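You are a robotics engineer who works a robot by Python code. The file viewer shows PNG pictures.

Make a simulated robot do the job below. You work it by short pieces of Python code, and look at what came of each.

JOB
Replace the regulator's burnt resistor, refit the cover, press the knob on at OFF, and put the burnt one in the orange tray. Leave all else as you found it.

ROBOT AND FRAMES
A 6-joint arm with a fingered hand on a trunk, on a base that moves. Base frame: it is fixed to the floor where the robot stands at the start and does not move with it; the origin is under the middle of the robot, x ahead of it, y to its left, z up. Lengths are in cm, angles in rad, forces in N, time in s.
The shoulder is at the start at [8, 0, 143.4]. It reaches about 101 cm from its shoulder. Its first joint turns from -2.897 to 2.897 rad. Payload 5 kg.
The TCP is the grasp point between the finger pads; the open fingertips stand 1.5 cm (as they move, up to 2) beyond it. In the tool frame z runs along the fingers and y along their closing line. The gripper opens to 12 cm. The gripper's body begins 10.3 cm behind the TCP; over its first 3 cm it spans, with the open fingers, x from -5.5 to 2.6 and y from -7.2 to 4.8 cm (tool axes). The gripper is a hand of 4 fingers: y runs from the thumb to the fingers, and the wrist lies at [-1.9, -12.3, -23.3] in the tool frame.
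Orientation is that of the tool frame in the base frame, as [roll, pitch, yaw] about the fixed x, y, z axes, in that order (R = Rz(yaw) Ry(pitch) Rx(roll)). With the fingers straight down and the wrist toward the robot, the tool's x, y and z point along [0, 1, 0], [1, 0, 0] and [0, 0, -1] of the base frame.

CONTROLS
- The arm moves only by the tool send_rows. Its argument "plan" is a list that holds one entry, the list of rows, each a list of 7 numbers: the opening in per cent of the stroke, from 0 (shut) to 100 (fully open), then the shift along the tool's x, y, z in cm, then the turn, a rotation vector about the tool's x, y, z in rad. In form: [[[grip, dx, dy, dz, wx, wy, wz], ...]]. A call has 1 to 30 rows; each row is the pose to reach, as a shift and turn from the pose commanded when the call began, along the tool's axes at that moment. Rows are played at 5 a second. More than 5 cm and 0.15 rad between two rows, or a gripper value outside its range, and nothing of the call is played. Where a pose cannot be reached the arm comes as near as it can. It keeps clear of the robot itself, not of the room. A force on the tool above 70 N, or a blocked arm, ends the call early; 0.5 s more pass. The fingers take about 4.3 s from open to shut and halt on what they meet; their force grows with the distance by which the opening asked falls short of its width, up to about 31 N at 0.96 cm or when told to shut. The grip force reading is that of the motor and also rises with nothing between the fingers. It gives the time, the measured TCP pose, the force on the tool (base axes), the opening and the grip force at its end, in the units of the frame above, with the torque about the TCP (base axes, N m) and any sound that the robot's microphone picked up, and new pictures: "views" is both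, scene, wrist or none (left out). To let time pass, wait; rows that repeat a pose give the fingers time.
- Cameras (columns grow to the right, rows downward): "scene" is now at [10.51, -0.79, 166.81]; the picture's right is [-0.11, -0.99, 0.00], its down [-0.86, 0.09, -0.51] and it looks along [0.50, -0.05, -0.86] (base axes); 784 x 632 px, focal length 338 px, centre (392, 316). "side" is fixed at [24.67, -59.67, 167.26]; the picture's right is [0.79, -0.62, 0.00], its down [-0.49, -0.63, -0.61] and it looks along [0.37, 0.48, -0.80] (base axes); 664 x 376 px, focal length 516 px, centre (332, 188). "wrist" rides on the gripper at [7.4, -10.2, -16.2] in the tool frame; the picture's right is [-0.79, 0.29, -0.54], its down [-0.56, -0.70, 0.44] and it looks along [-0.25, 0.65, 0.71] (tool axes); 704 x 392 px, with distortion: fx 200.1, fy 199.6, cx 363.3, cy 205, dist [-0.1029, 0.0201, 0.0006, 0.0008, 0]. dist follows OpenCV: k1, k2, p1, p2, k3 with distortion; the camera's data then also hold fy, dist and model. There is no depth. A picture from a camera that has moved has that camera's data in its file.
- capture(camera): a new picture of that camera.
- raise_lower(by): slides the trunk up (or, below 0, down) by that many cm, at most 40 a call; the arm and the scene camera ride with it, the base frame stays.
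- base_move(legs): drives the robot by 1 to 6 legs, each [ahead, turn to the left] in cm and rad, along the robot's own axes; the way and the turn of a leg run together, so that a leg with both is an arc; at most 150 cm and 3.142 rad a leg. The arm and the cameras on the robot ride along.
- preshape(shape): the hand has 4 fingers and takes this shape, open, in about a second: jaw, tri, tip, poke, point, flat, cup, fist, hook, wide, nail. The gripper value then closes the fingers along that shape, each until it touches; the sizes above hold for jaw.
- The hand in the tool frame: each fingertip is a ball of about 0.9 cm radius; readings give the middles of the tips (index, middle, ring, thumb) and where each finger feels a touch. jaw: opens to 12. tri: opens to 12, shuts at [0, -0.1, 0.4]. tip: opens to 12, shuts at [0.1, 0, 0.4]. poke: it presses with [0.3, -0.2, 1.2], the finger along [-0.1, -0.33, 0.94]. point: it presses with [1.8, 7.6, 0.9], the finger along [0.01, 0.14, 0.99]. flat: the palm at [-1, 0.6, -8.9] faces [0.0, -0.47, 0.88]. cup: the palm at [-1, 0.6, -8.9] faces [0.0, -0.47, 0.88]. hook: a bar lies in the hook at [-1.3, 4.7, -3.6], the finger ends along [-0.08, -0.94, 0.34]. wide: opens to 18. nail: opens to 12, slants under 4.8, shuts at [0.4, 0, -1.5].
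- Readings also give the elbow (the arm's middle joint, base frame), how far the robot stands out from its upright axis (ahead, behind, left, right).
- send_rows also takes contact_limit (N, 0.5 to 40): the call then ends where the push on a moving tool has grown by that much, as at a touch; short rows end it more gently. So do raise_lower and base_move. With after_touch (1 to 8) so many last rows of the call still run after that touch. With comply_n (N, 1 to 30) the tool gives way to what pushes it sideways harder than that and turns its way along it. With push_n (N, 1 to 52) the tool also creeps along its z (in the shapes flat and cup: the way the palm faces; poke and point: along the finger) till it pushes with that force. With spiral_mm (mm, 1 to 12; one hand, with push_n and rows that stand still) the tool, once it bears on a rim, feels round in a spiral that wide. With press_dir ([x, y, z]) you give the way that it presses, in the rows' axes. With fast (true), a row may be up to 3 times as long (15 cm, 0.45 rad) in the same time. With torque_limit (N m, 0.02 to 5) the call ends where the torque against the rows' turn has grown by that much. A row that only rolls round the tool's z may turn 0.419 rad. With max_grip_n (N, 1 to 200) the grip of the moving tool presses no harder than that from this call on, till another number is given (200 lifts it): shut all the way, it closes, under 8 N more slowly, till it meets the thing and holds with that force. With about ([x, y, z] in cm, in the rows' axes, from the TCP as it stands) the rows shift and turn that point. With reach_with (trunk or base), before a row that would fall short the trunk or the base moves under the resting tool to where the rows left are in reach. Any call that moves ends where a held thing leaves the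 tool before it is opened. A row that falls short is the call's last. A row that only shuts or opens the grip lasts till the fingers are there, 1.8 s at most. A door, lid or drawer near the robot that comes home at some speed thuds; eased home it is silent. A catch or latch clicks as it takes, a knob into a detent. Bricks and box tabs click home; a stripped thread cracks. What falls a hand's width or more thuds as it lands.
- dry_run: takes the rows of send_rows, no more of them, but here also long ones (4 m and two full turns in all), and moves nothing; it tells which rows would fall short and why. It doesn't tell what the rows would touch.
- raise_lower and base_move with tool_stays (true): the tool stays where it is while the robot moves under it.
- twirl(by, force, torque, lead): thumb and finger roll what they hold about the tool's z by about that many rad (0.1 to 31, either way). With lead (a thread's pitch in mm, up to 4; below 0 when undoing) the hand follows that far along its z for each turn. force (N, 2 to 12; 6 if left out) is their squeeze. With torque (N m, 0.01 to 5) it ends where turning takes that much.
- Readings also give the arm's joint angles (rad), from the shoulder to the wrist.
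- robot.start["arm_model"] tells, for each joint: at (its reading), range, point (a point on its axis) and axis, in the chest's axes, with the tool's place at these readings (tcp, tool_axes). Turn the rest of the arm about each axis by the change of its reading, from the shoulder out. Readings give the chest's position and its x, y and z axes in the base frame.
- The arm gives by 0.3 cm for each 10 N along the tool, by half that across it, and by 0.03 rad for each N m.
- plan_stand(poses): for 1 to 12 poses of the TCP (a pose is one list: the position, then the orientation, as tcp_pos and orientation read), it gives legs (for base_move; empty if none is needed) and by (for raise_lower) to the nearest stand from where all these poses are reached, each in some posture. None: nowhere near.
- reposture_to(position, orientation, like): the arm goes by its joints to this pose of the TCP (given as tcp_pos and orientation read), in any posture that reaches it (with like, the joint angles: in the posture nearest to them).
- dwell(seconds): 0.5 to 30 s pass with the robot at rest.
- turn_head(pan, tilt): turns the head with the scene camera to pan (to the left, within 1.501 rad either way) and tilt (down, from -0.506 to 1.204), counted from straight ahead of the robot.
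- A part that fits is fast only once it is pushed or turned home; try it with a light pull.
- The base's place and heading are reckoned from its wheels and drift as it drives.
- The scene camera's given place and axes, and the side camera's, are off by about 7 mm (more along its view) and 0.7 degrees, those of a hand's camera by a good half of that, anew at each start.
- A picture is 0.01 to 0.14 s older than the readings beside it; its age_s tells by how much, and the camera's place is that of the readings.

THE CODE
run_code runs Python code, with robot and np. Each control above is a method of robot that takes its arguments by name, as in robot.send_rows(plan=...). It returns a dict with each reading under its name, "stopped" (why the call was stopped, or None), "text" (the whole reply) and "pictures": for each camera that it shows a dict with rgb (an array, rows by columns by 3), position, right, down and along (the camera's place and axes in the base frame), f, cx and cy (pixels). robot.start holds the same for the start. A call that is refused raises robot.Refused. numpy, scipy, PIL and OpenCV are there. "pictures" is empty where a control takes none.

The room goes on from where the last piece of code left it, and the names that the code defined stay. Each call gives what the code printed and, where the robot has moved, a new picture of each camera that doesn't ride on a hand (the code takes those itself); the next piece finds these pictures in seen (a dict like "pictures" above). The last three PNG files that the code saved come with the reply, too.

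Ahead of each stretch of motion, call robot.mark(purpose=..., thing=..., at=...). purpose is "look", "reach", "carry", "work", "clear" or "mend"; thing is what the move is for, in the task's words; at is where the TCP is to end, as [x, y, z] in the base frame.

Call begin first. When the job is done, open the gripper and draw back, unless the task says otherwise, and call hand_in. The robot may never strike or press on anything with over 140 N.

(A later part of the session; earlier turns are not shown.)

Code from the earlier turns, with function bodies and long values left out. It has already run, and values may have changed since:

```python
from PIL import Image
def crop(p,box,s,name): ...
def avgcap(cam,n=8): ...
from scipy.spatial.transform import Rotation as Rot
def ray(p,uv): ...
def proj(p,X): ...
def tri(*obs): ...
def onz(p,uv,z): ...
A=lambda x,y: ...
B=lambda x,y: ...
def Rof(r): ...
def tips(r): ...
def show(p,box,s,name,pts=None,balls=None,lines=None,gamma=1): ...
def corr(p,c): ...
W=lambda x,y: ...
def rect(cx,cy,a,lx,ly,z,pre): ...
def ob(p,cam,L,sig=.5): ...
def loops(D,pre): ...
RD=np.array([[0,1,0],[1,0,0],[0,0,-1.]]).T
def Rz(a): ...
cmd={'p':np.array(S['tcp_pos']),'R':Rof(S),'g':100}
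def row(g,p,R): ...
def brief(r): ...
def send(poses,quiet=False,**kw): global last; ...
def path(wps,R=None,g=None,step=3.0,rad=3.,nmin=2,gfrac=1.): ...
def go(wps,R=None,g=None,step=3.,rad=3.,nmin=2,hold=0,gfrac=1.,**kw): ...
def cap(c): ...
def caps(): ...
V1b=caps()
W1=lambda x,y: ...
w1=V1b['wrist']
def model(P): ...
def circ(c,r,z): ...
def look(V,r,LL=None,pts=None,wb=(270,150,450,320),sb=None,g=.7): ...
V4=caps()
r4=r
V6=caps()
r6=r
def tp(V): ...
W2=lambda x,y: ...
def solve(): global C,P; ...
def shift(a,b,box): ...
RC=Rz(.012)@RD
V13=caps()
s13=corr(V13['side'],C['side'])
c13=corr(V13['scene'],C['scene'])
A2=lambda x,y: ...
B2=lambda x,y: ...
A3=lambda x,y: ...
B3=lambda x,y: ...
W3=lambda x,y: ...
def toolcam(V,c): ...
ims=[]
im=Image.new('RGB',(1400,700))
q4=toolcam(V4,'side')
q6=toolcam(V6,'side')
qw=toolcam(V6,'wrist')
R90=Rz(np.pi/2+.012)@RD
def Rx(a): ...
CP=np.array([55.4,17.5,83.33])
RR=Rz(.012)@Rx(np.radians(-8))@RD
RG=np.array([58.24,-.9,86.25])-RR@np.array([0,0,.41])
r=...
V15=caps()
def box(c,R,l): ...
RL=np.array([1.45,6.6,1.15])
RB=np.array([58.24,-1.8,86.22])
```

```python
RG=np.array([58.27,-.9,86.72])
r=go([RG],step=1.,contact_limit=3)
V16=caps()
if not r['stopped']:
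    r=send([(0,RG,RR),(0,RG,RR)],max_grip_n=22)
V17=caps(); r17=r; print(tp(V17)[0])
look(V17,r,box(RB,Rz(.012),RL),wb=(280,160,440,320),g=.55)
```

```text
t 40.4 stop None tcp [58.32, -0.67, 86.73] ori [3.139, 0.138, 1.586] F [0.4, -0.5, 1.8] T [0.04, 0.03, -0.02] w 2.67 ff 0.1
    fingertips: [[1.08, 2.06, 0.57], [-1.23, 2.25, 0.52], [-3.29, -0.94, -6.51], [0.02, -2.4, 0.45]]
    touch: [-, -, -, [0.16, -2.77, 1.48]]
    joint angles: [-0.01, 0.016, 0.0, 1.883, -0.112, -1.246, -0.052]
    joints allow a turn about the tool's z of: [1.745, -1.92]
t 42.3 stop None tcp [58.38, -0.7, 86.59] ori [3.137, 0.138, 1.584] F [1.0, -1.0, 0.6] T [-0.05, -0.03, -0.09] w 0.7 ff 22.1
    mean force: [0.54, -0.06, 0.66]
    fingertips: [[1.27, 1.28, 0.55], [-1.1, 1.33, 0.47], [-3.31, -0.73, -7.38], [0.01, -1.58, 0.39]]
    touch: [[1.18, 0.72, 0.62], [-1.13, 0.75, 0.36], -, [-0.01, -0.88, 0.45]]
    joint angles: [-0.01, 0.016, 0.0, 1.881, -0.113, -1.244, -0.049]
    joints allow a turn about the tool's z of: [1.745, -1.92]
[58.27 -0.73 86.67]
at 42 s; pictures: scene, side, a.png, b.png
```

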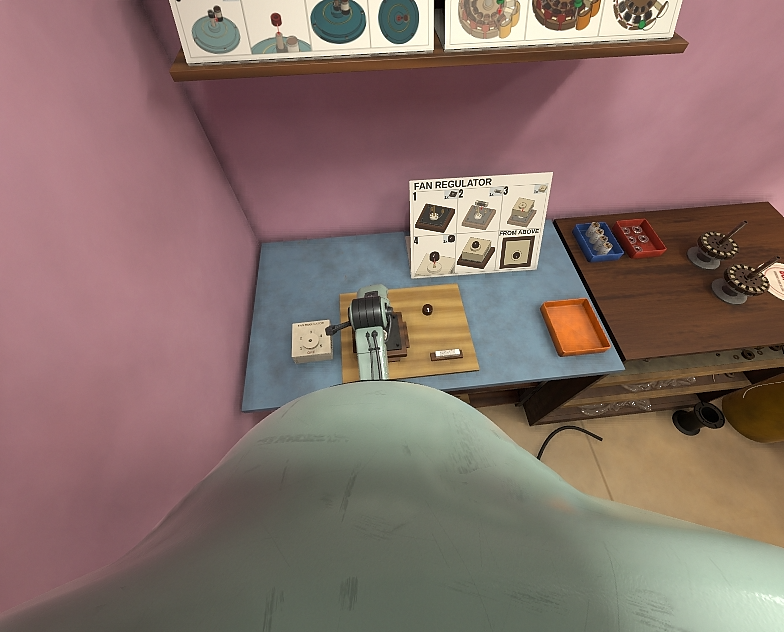

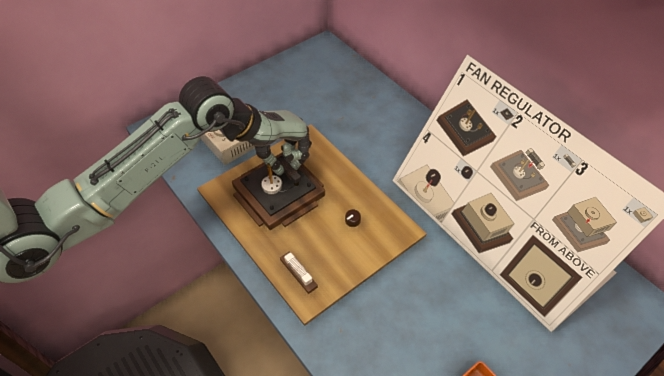

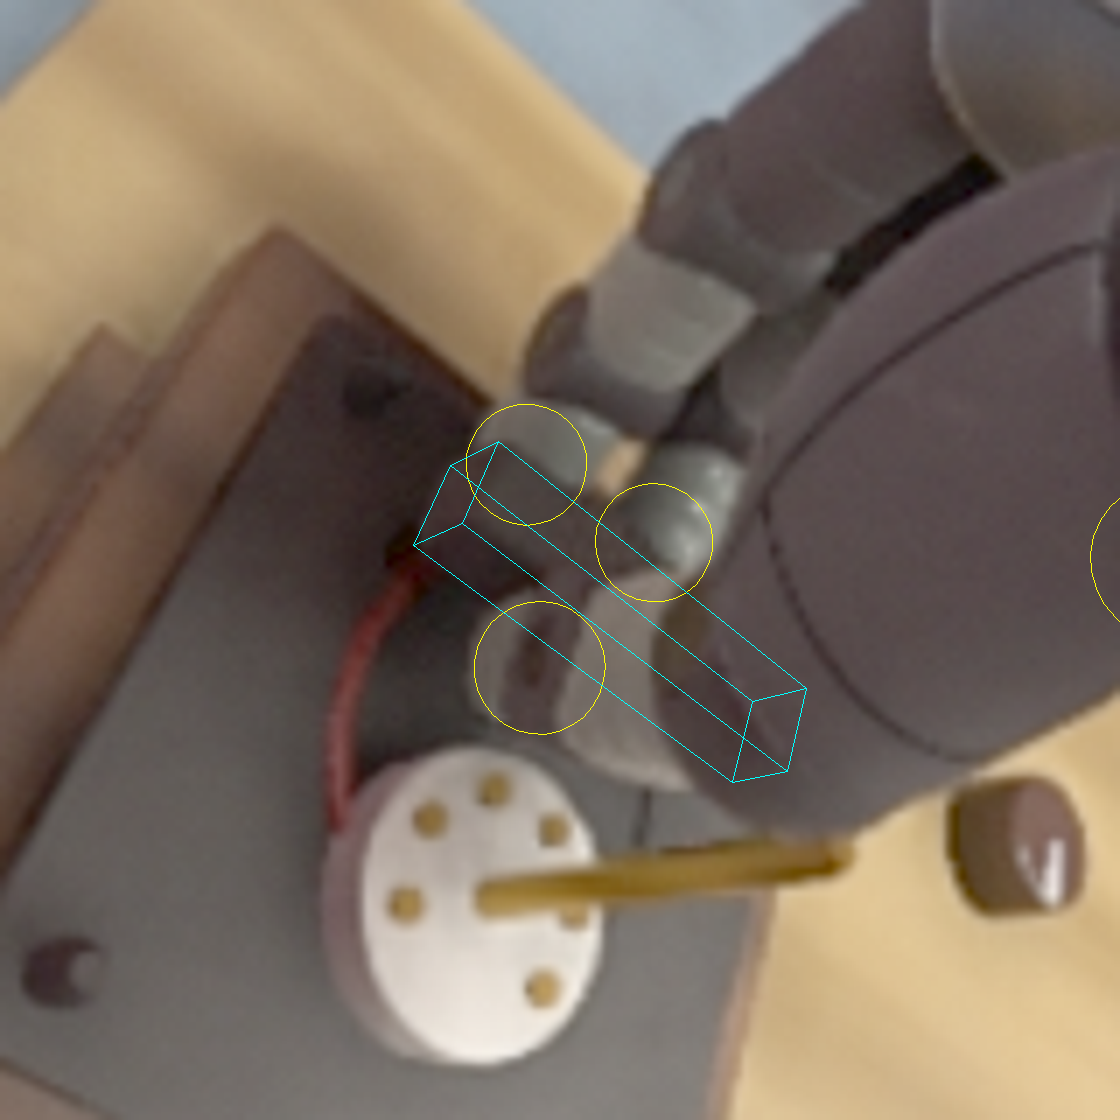

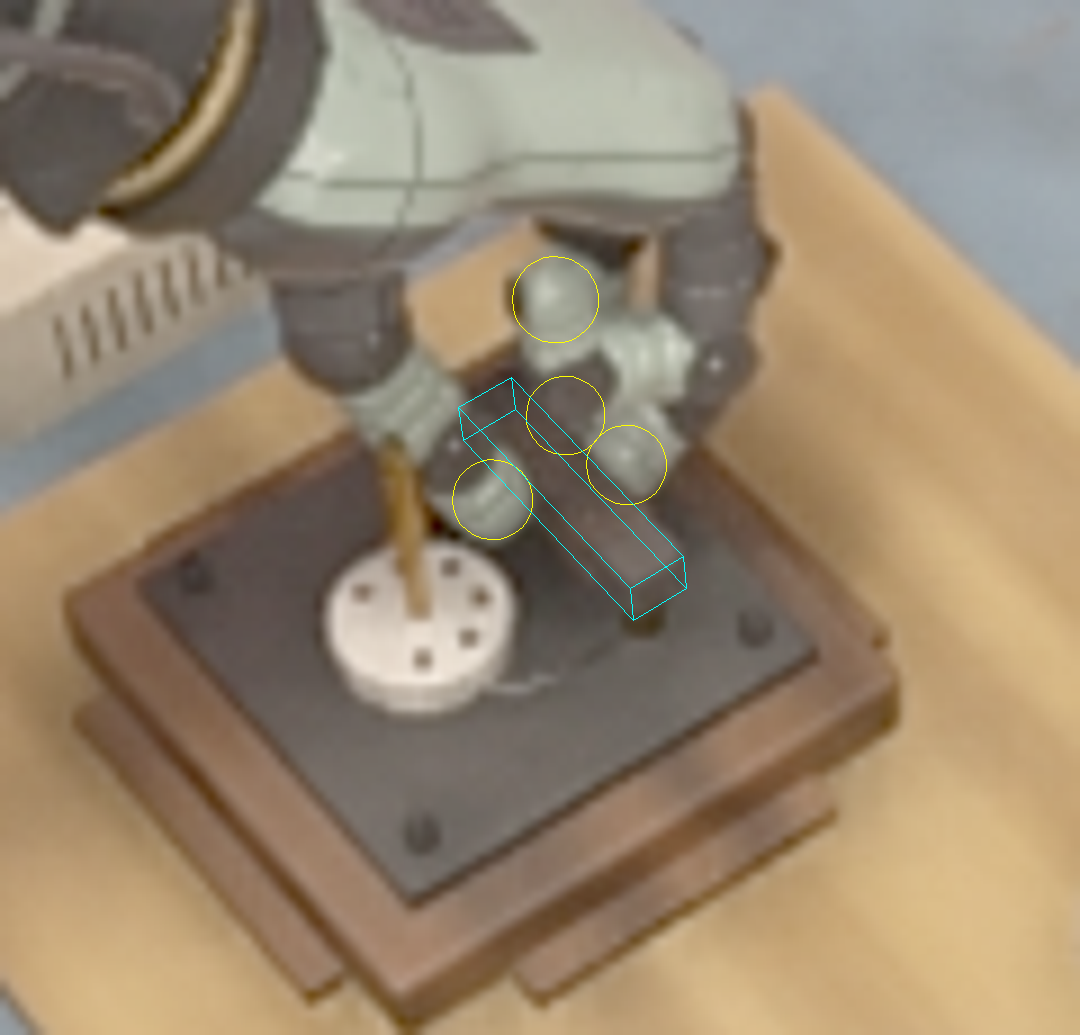

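```python
robot.mark(purpose='work',thing='burnt resistor',at=list(RG+[0,0,3.2]))
r=send([(0,RG+[0,0.08,z],RR) for z in (.2,.45,.75,1.1,1.5,2,2.6,3.2)],contact_limit=25)
V18=caps(); r18=r; print(tp(V18)[0])
d=tp(V18)[0]-tp(V17)[0]
look(V18,r,box(RB+d,Rz(.012),RL),wb=(280,160,440,320),g=.55)
show(V18['wrist'],(310,200,390,270),14,'c.png',gamma=.5)
```

```text
t 44.4 stop None tcp [58.25, -0.59, 89.94] ori [3.138, 0.138, 1.582] F [-0.2, 0.1, -0.3] T [0.02, -0.02, 0.02] w 0.64 ff 21.8
    fingertips: [[1.27, 1.28, 0.55], [-1.1, 1.33, 0.47], [-3.28, -0.56, -7.79], [0.01, -1.58, 0.39]]
    touch: [[1.17, 0.66, 0.57], [-1.12, 0.71, 0.41], -, [-0.05, -0.84, 0.38]]
    joint angles: [-0.012, 0.035, 0.0, 1.955, -0.113, -1.339, -0.058]
    joints allow a turn about the tool's z of: [1.571, -1.745]
    heard: pop
[58.25 -0.66 89.87]
at 44 s; pictures: scene, side, a.png, b.png, c.png
```

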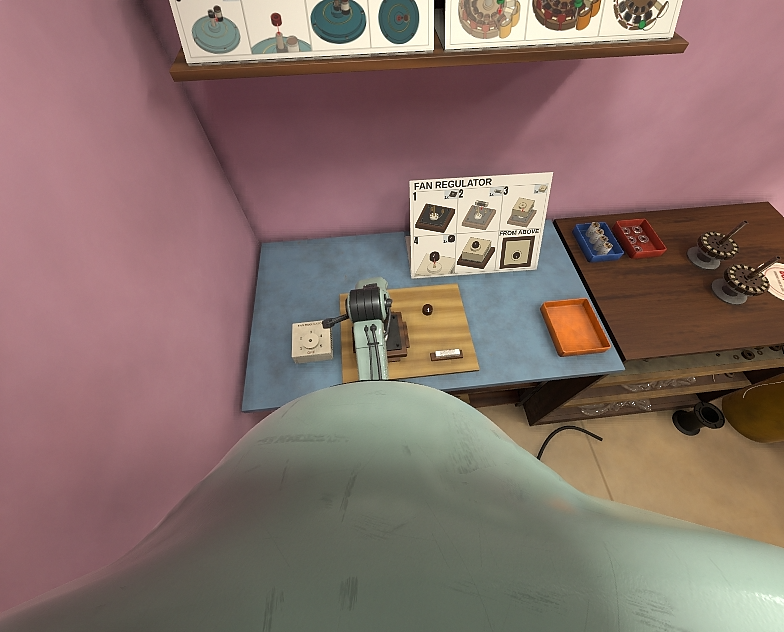

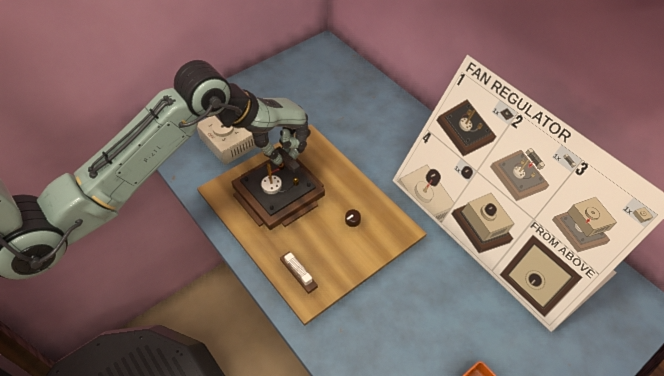

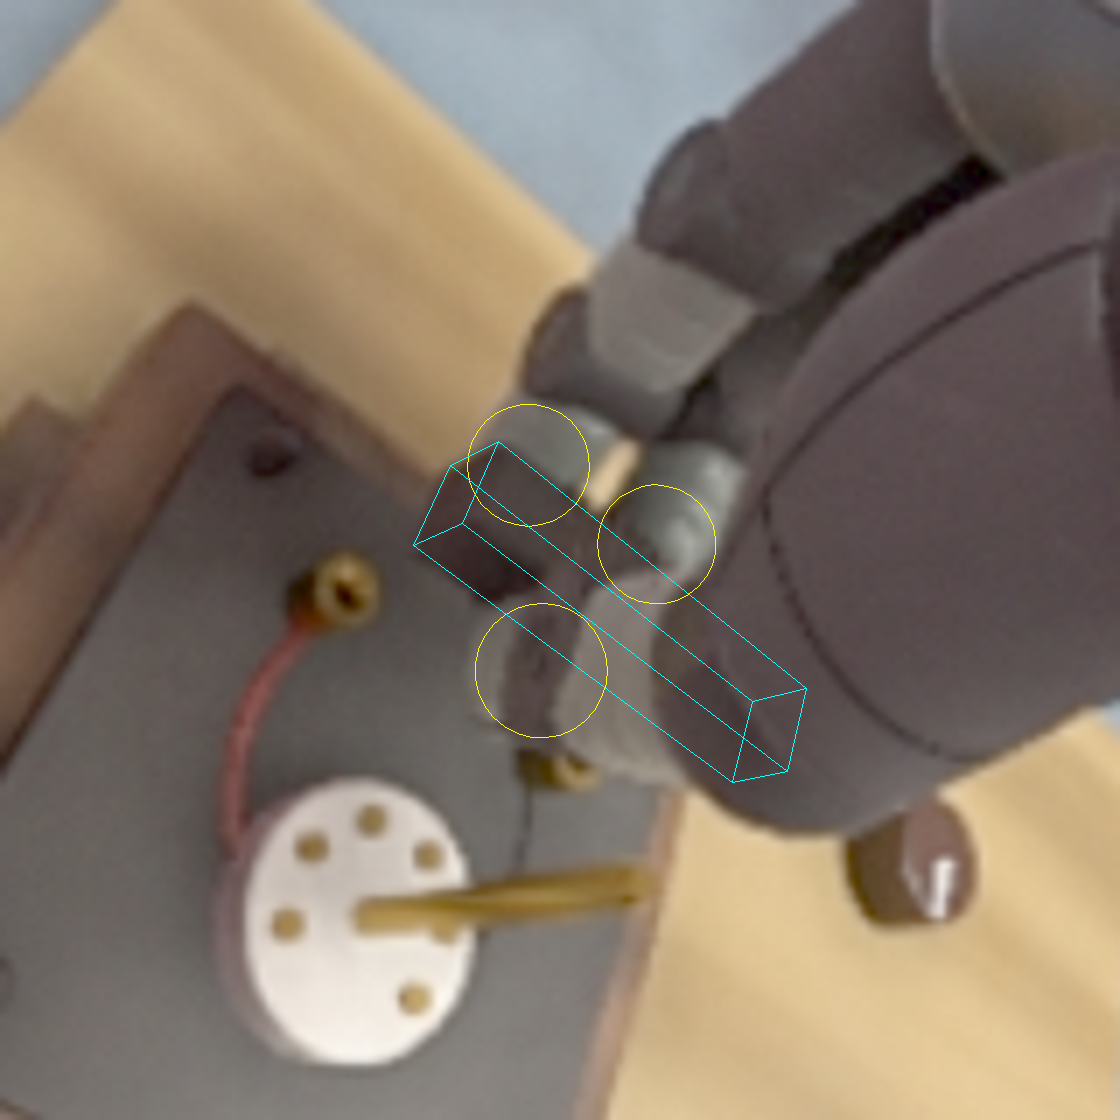

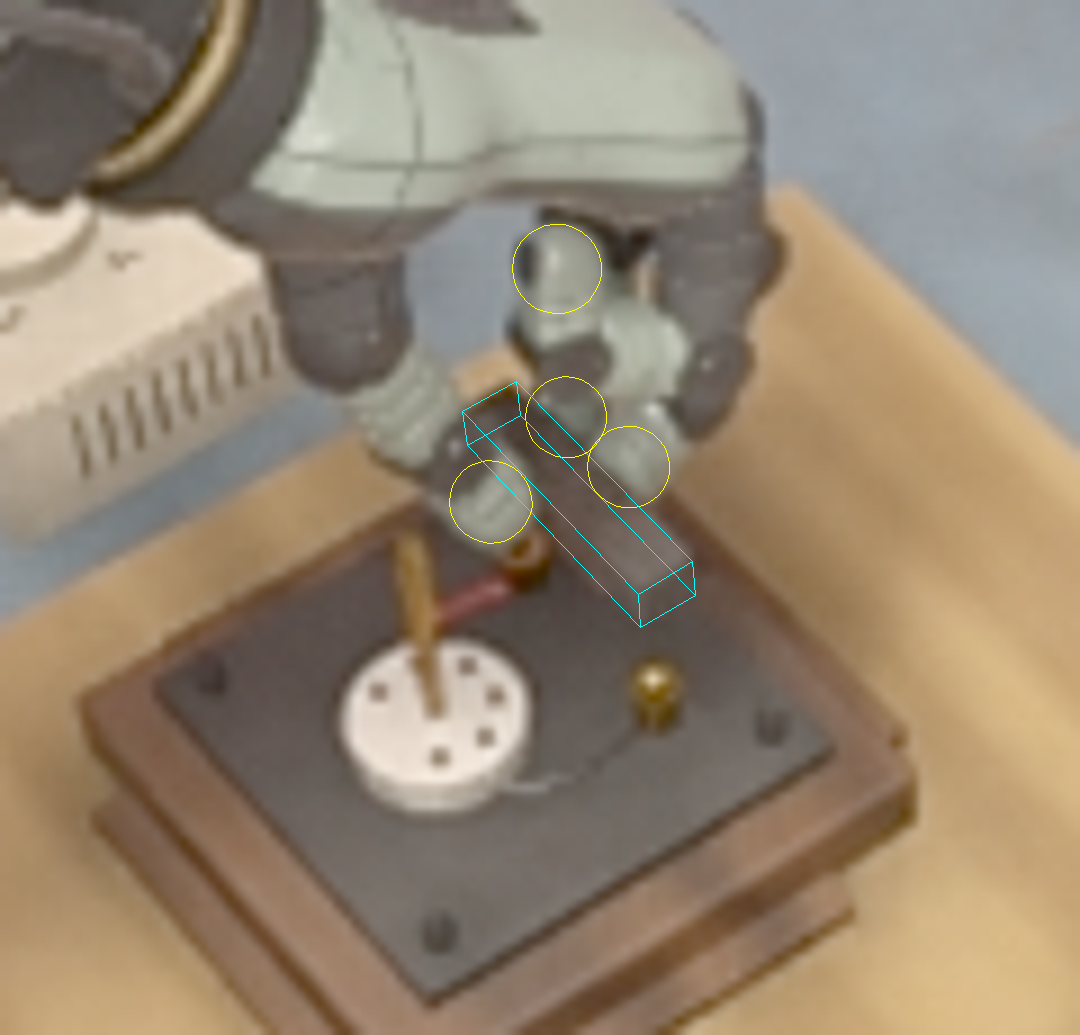

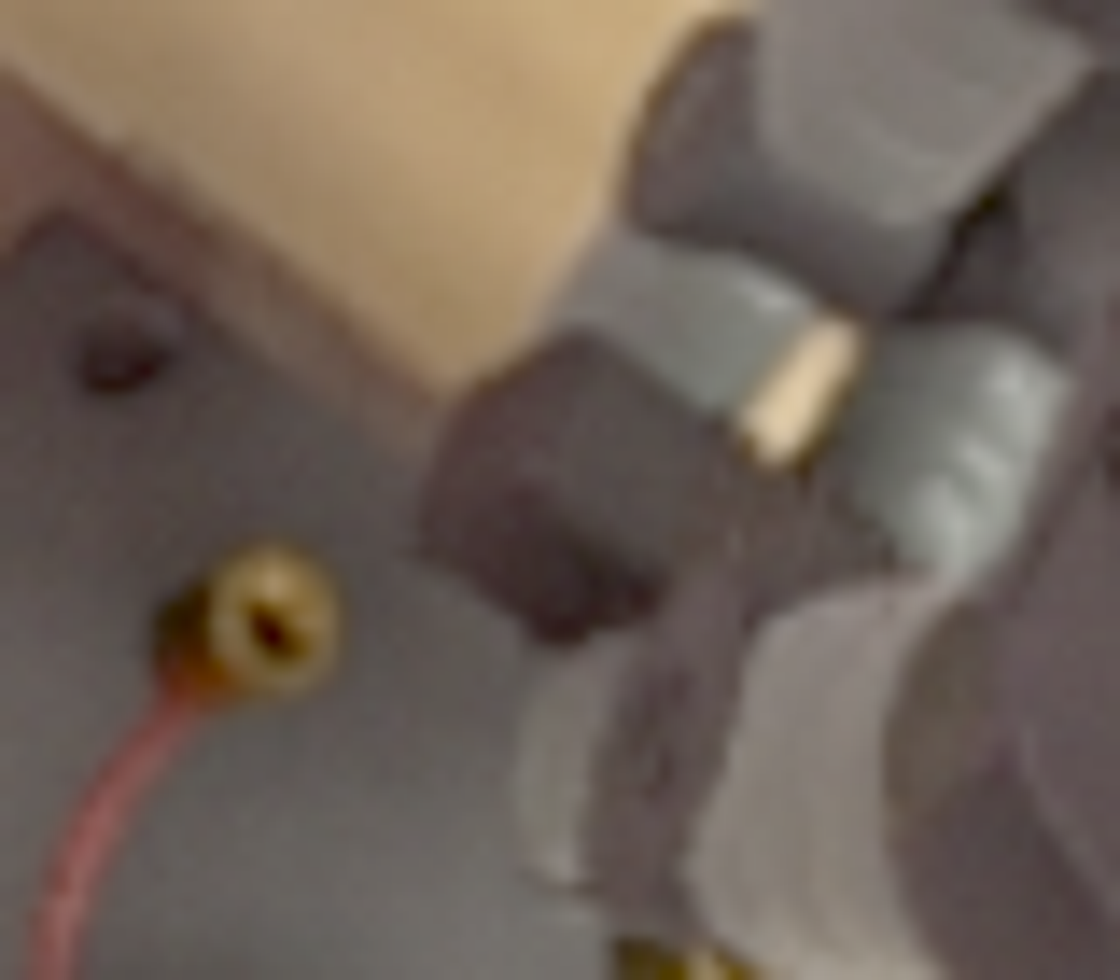

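```python
def Ry(a): return Rot.from_rotvec([0,a,0]).as_matrix()
RP=Ry(np.radians(-9))@RR
BP=np.array([55.8,-20.5,83.2])
robot.mark(purpose='carry',thing='burnt resistor',at=list(BP))
r=go([(58.6,-1.2,94),(56.5,-20.5,92),(55.8,-20.5,84.6)],R=RP,step=3.2,rad=5)
V19=caps()
r=send([(0,np.array([55.8,-20.5,z]),RP) for z in np.arange(84.3,82.4,-.2)],contact_limit=2)
V20=caps(); r20=r; print(tp(V20)[0])
look(V20,r,None,wb=(280,160,440,320),g=.6)
show(V20['scene'],(345,300,420,370),15,'c.png',gamma=.7)
```

```text
t 47.1 stop None tcp [55.87, -20.47, 84.45] ori [2.981, 0.145, 1.56] F [0.4, -0.5, -0.2] T [0.01, 0.01, 0.03] w 0.72 ff 21.7
    fingertips: [[1.27, 1.28, 0.55], [-1.12, 1.3, 0.32], [-3.28, -0.56, -7.79], [0.13, -1.66, 0.23]]
    touch: [[1.2, 0.77, 0.58], [-1.01, 0.68, 0.37], -, [0.11, -0.87, 0.41]]
    joint angles: [0.539, -0.014, 0.0, 1.787, 0.333, -1.021, -0.653]
    joints allow a turn about the tool's z of: [2.618, -2.094]
t 49.0 stop stopped in row 7: the force on the tool changed by as much as was asked; the commanded pose now lies on the row's line, as far along as the tool got tcp [55.88, -20.43, 83.39] ori [2.983, 0.145, 1.56] F [0.2, 0.1, 0.2] T [-0.01, 0.0, 0.0] w 0.73 ff 22.0
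    fingertips: [[1.27, 1.28, 0.55], [-1.12, 1.3, 0.32], [-3.28, -0.56, -7.79], [0.13, -1.66, 0.23]]
    touch: [[1.23, 0.71, 0.59], [-1.02, 0.69, 0.39], -, [0.07, -0.83, 0.41]]
    joint angles: [0.539, -0.016, 0.0, 1.758, 0.339, -0.993, -0.663]
    joints allow a turn about the tool's z of: [2.793, -2.269]
    stopped in row 7: the force on the tool changed by as much as was asked; the commanded pose now lies on the row's line, as far along as the tool got
[ 55.94 -20.53  83.44]
at 49 s; pictures: scene, side, a.png, b.png, c.png
```

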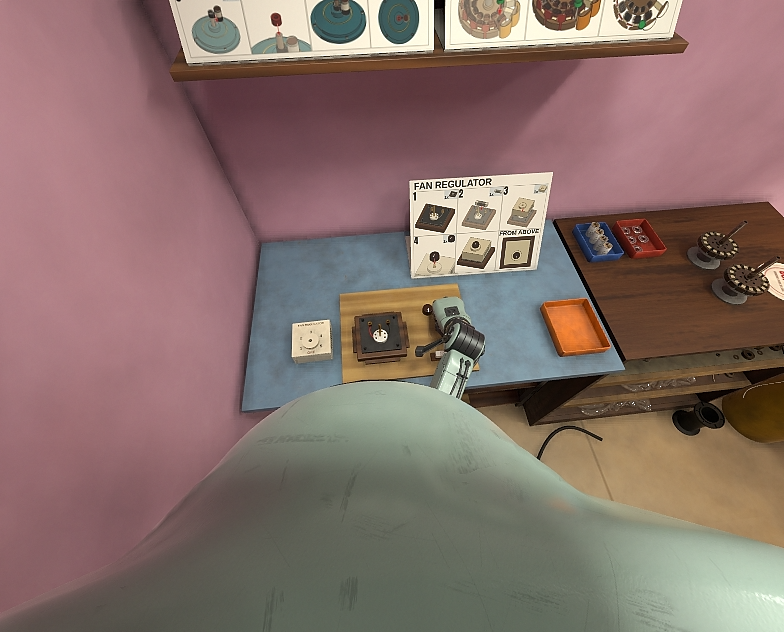

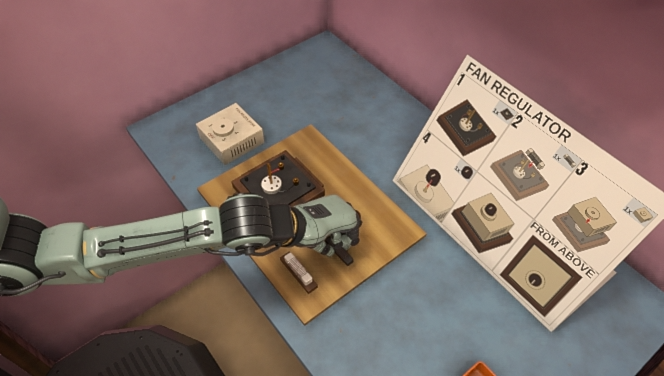

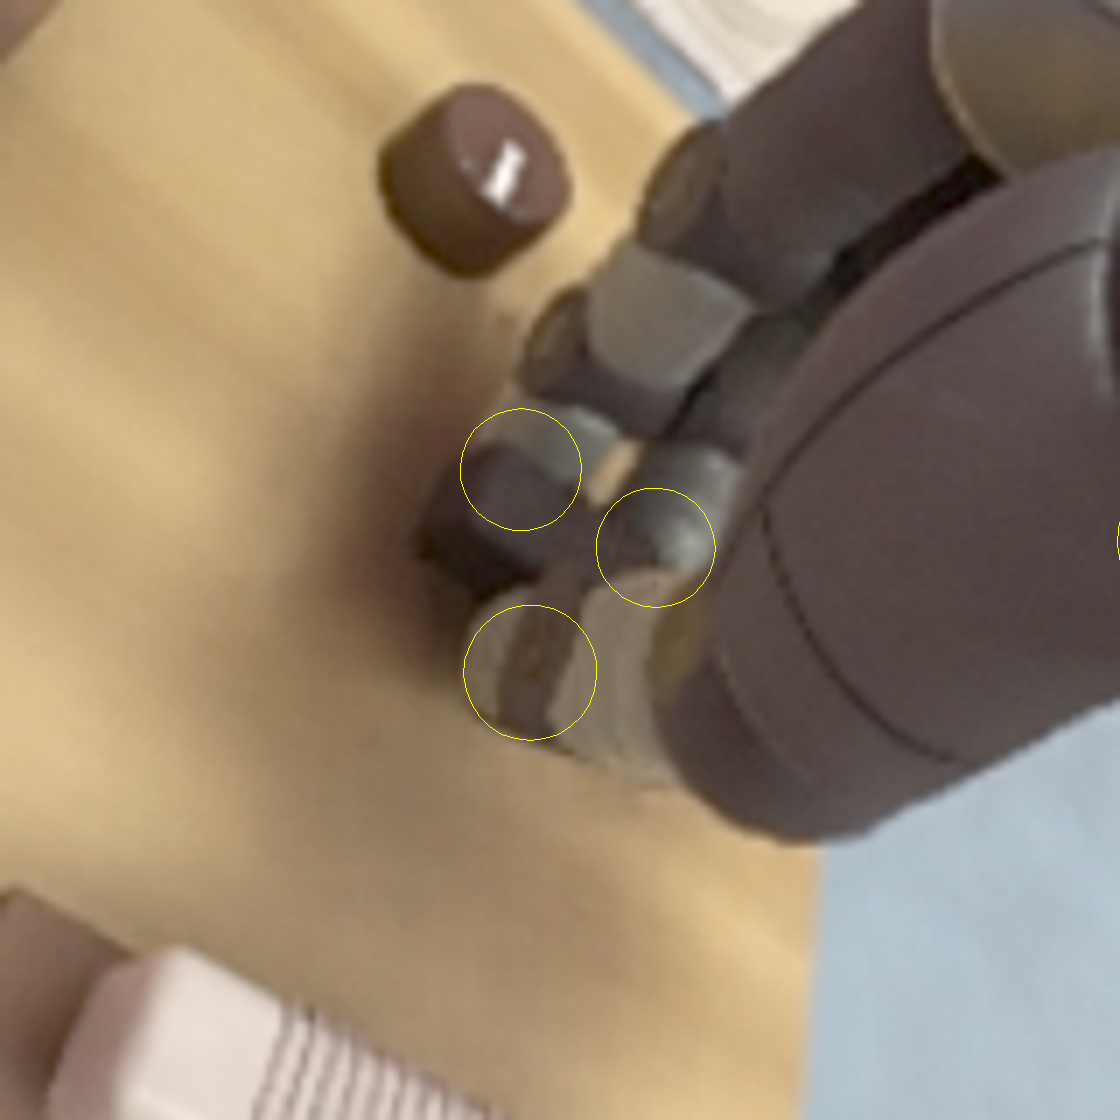

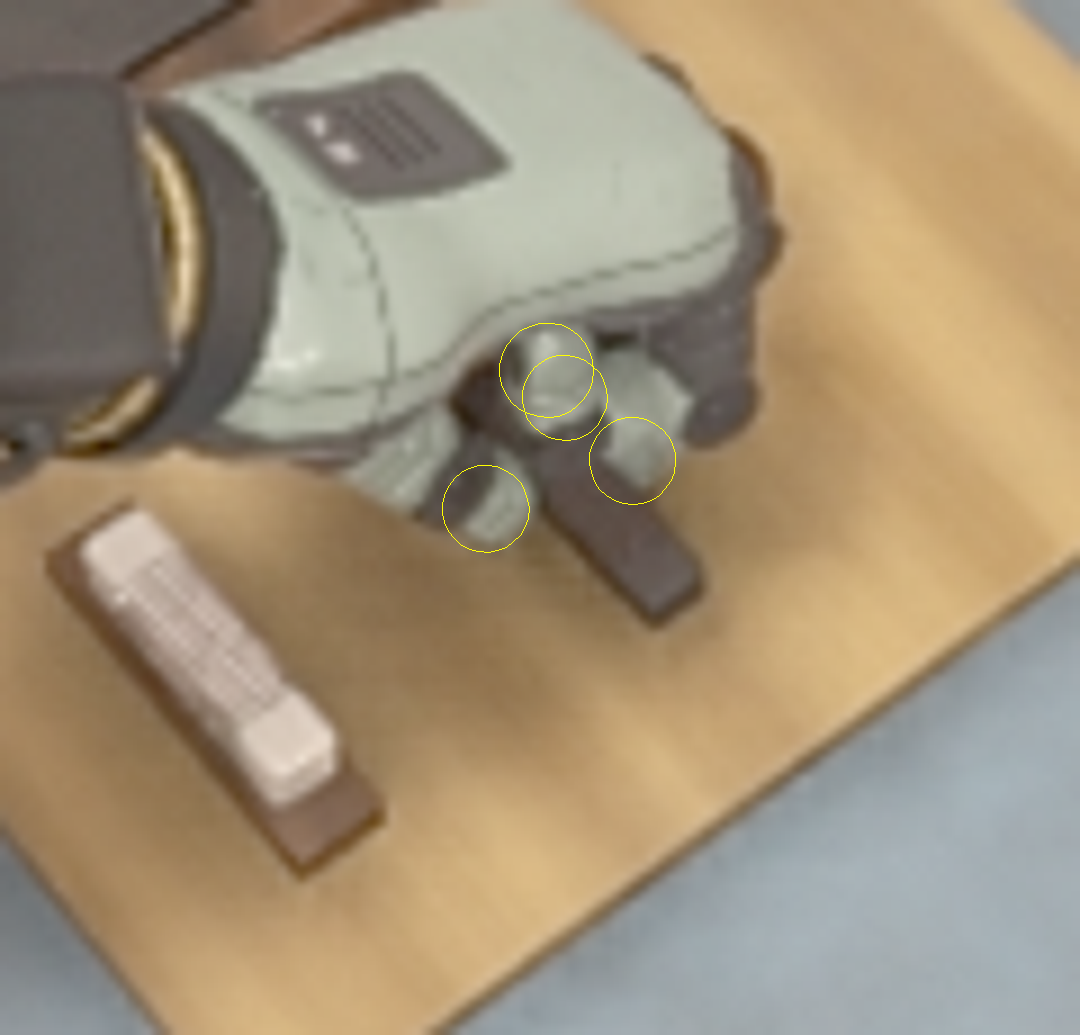

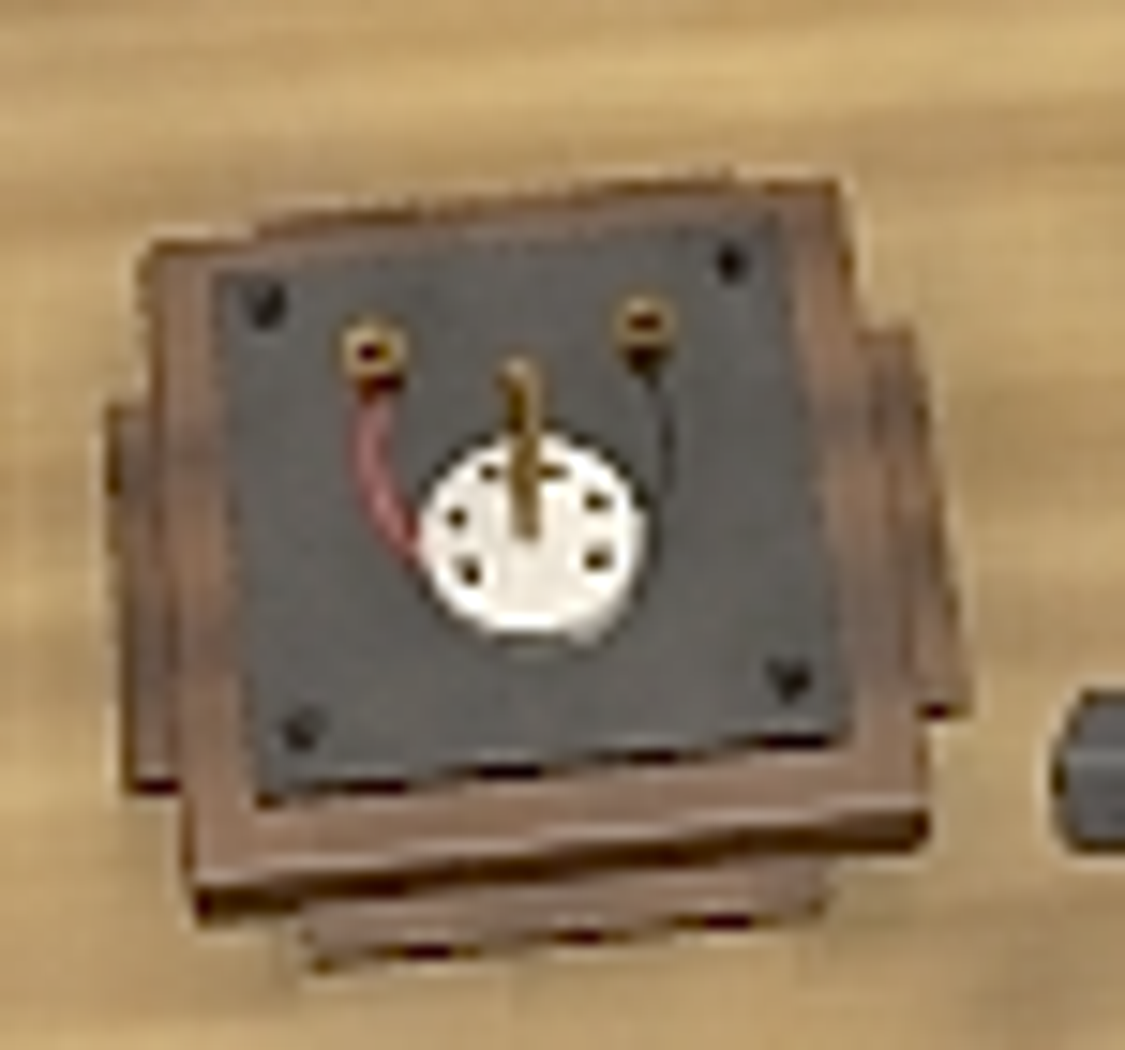

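```python
BP=np.array([55.8,-20.5,83.42]); cmd.update(p=BP.copy(),R=RP)
robot.mark(purpose='clear',thing='burnt resistor',at=[55.3,-20.5,87])
r=send([(12,BP,RP),(18,BP+[-.1,0,0],RP),(24,BP+[-.25,0,0],RP),(30,BP+[-.4,0,0],RP),(30,BP+[-.55,0,.1],RP)])
V21=caps()
SG=np.array([47.68,-18.85,84.02])
if r['finger_force']<2:
    robot.mark(purpose='reach',thing='new resistor',at=list(SG))
    r=go([(55.1,-20.5,88.3),(47.68,-18.85,88.6),SG+[0,0,2.3]],R=RR,g=24,step=2.5,rad=3)
V22=caps(); r22=r; print(tp(V22)[0])
SB=np.array([47.62,-19.85,83.5])
look(V22,r,box(SB,Rz(.005),RL),wb=(280,140,440,320),g=.8)
```

```text
t 51.1 stop None tcp [55.32, -20.41, 83.55] ori [2.982, 0.137, 1.559] F [-0.6, 0.1, 0.1] T [0.0, -0.05, 0.03] w 3.61 ff 0.0
    fingertips: [[1.1, 2.75, 0.42], [-1.08, 2.67, 0.45], [-3.34, -0.75, -6.65], [-0.09, -2.88, 0.43]]
    joint angles: [0.55, -0.028, 0.0, 1.772, 0.351, -1.0, -0.672]
    joints allow a turn about the tool's z of: [2.793, -2.094]
t 53.0 stop None tcp [47.65, -18.72, 86.35] ori [3.139, 0.136, 1.582] F [-0.4, 0.7, 0.5] T [0.03, 0.03, 0.0] w 2.97 ff 0.1
    fingertips: [[1.09, 2.39, 0.51], [-1.12, 2.41, 0.54], [-3.38, -0.84, -6.47], [0.05, -2.49, 0.32]]
    joint angles: [0.572, -0.117, 0.0, 2.012, 0.253, -1.285, -0.623]
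    joints allow a turn about the tool's z of: [2.094, -1.222]
[ 47.67 -18.83  86.31]
at 53 s; pictures: scene, side, a.png, b.png
```

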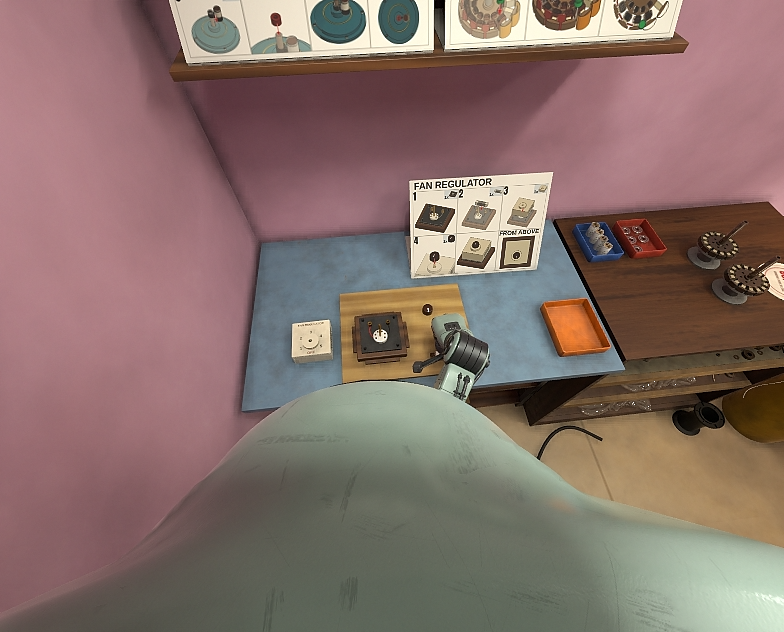

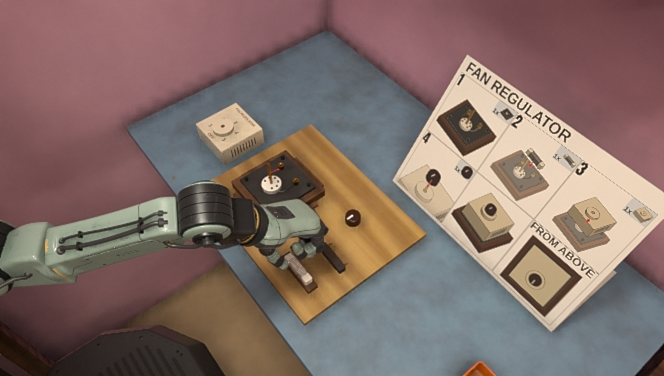

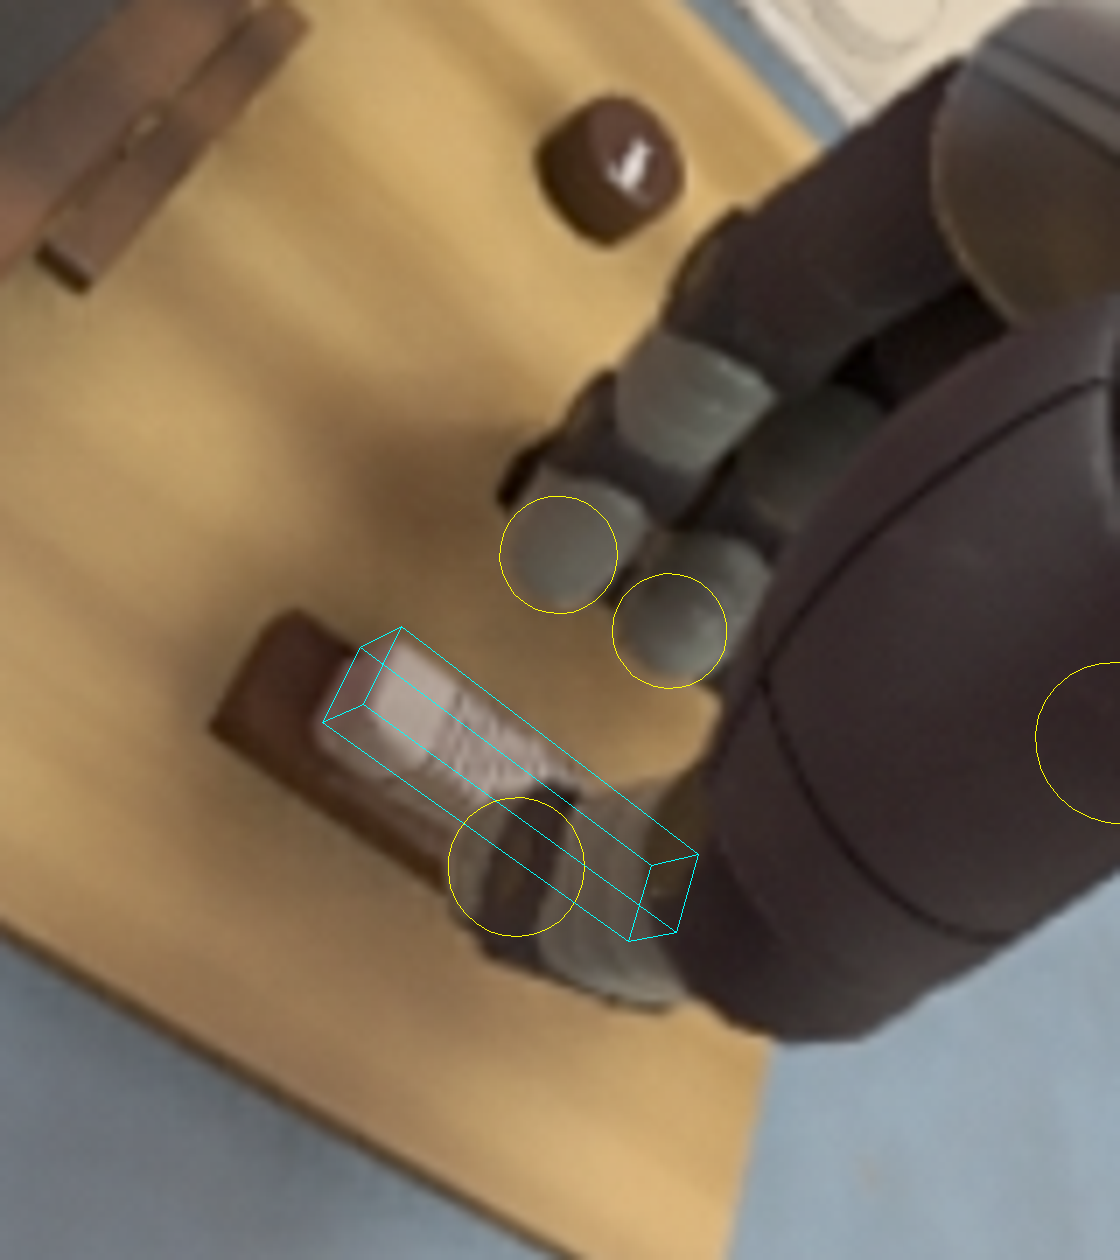

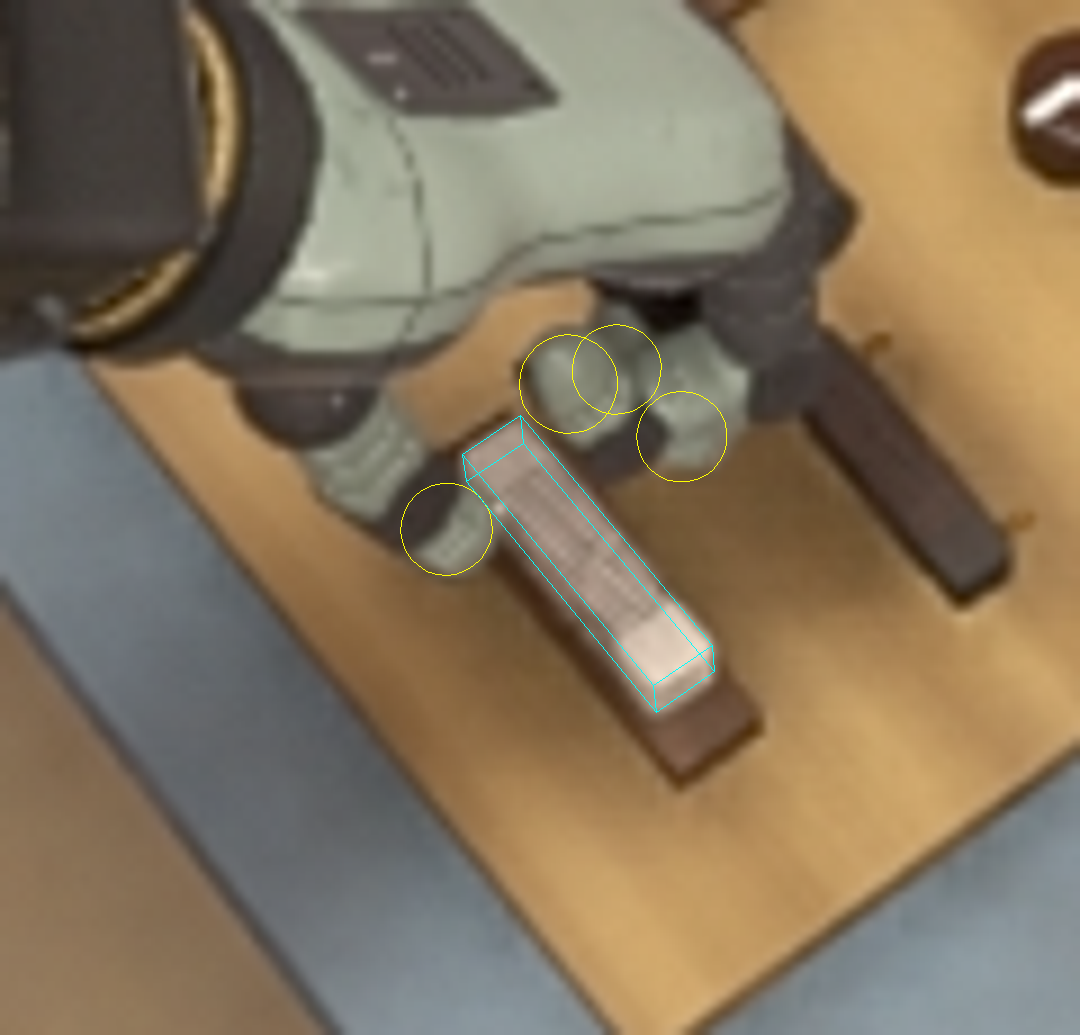

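```python
def multi(L,center,LL,half,s,name,pts=None,g=.8,cols=3):
    ims=[]
    for V,c in L:
        q=corr(V[c],C[c]); u,v=proj(q,center).astype(int); h=half if c=='wrist' else half//2; ss=s if c=='wrist' else s*2
        ims.append(show(q,(u-h,v-h,u+h,v+h),ss,None,lines=LL,pts=pts,gamma=g)); print(c,(u-h,v-h),ss)
    w=ims[0].width; im=Image.new('RGB',(w*cols,w*((len(ims)+cols-1)//cols)))
    for i,m in enumerate(ims): im.paste(m,(w*(i%cols),w*(i//cols)))
    im.save(name)
SB=np.array([47.56,-19.85,83.42]); RL=np.array([1.45,6.6,1.25])
multi([(V19,'wrist'),(V20,'wrist'),(V22,'wrist'),(V1b,'wrist'),(V13,'side'),(V13,'scene')],SB+[0,.5,0],box(SB,Rz(.012),RL),44,6,'a.png')
multi([(V19,'wrist'),(V20,'wrist'),(V22,'wrist'),(V1b,'wrist'),(V13,'side'),(V13,'scene')],SB+[0,.5,0],None,44,6,'b.png')
```

```text
wrist (np.int64(276), np.int64(279)) 6
wrist (np.int64(284), np.int64(280)) 6
wrist (np.int64(306), np.int64(207)) 6
wrist (np.int64(357), np.int64(314)) 6
side (np.int64(274), np.int64(244)) 12
scene (np.int64(423), np.int64(331)) 12
wrist (np.int64(276), np.int64(279)) 6
wrist (np.int64(284), np.int64(280)) 6
wrist (np.int64(306), np.int64(207)) 6
wrist (np.int64(357), np.int64(314)) 6
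side (np.int64(274), np.int64(244)) 12
scene (np.int64(423), np.int64(331)) 12
at 53 s; pictures: a.png, b.png
```

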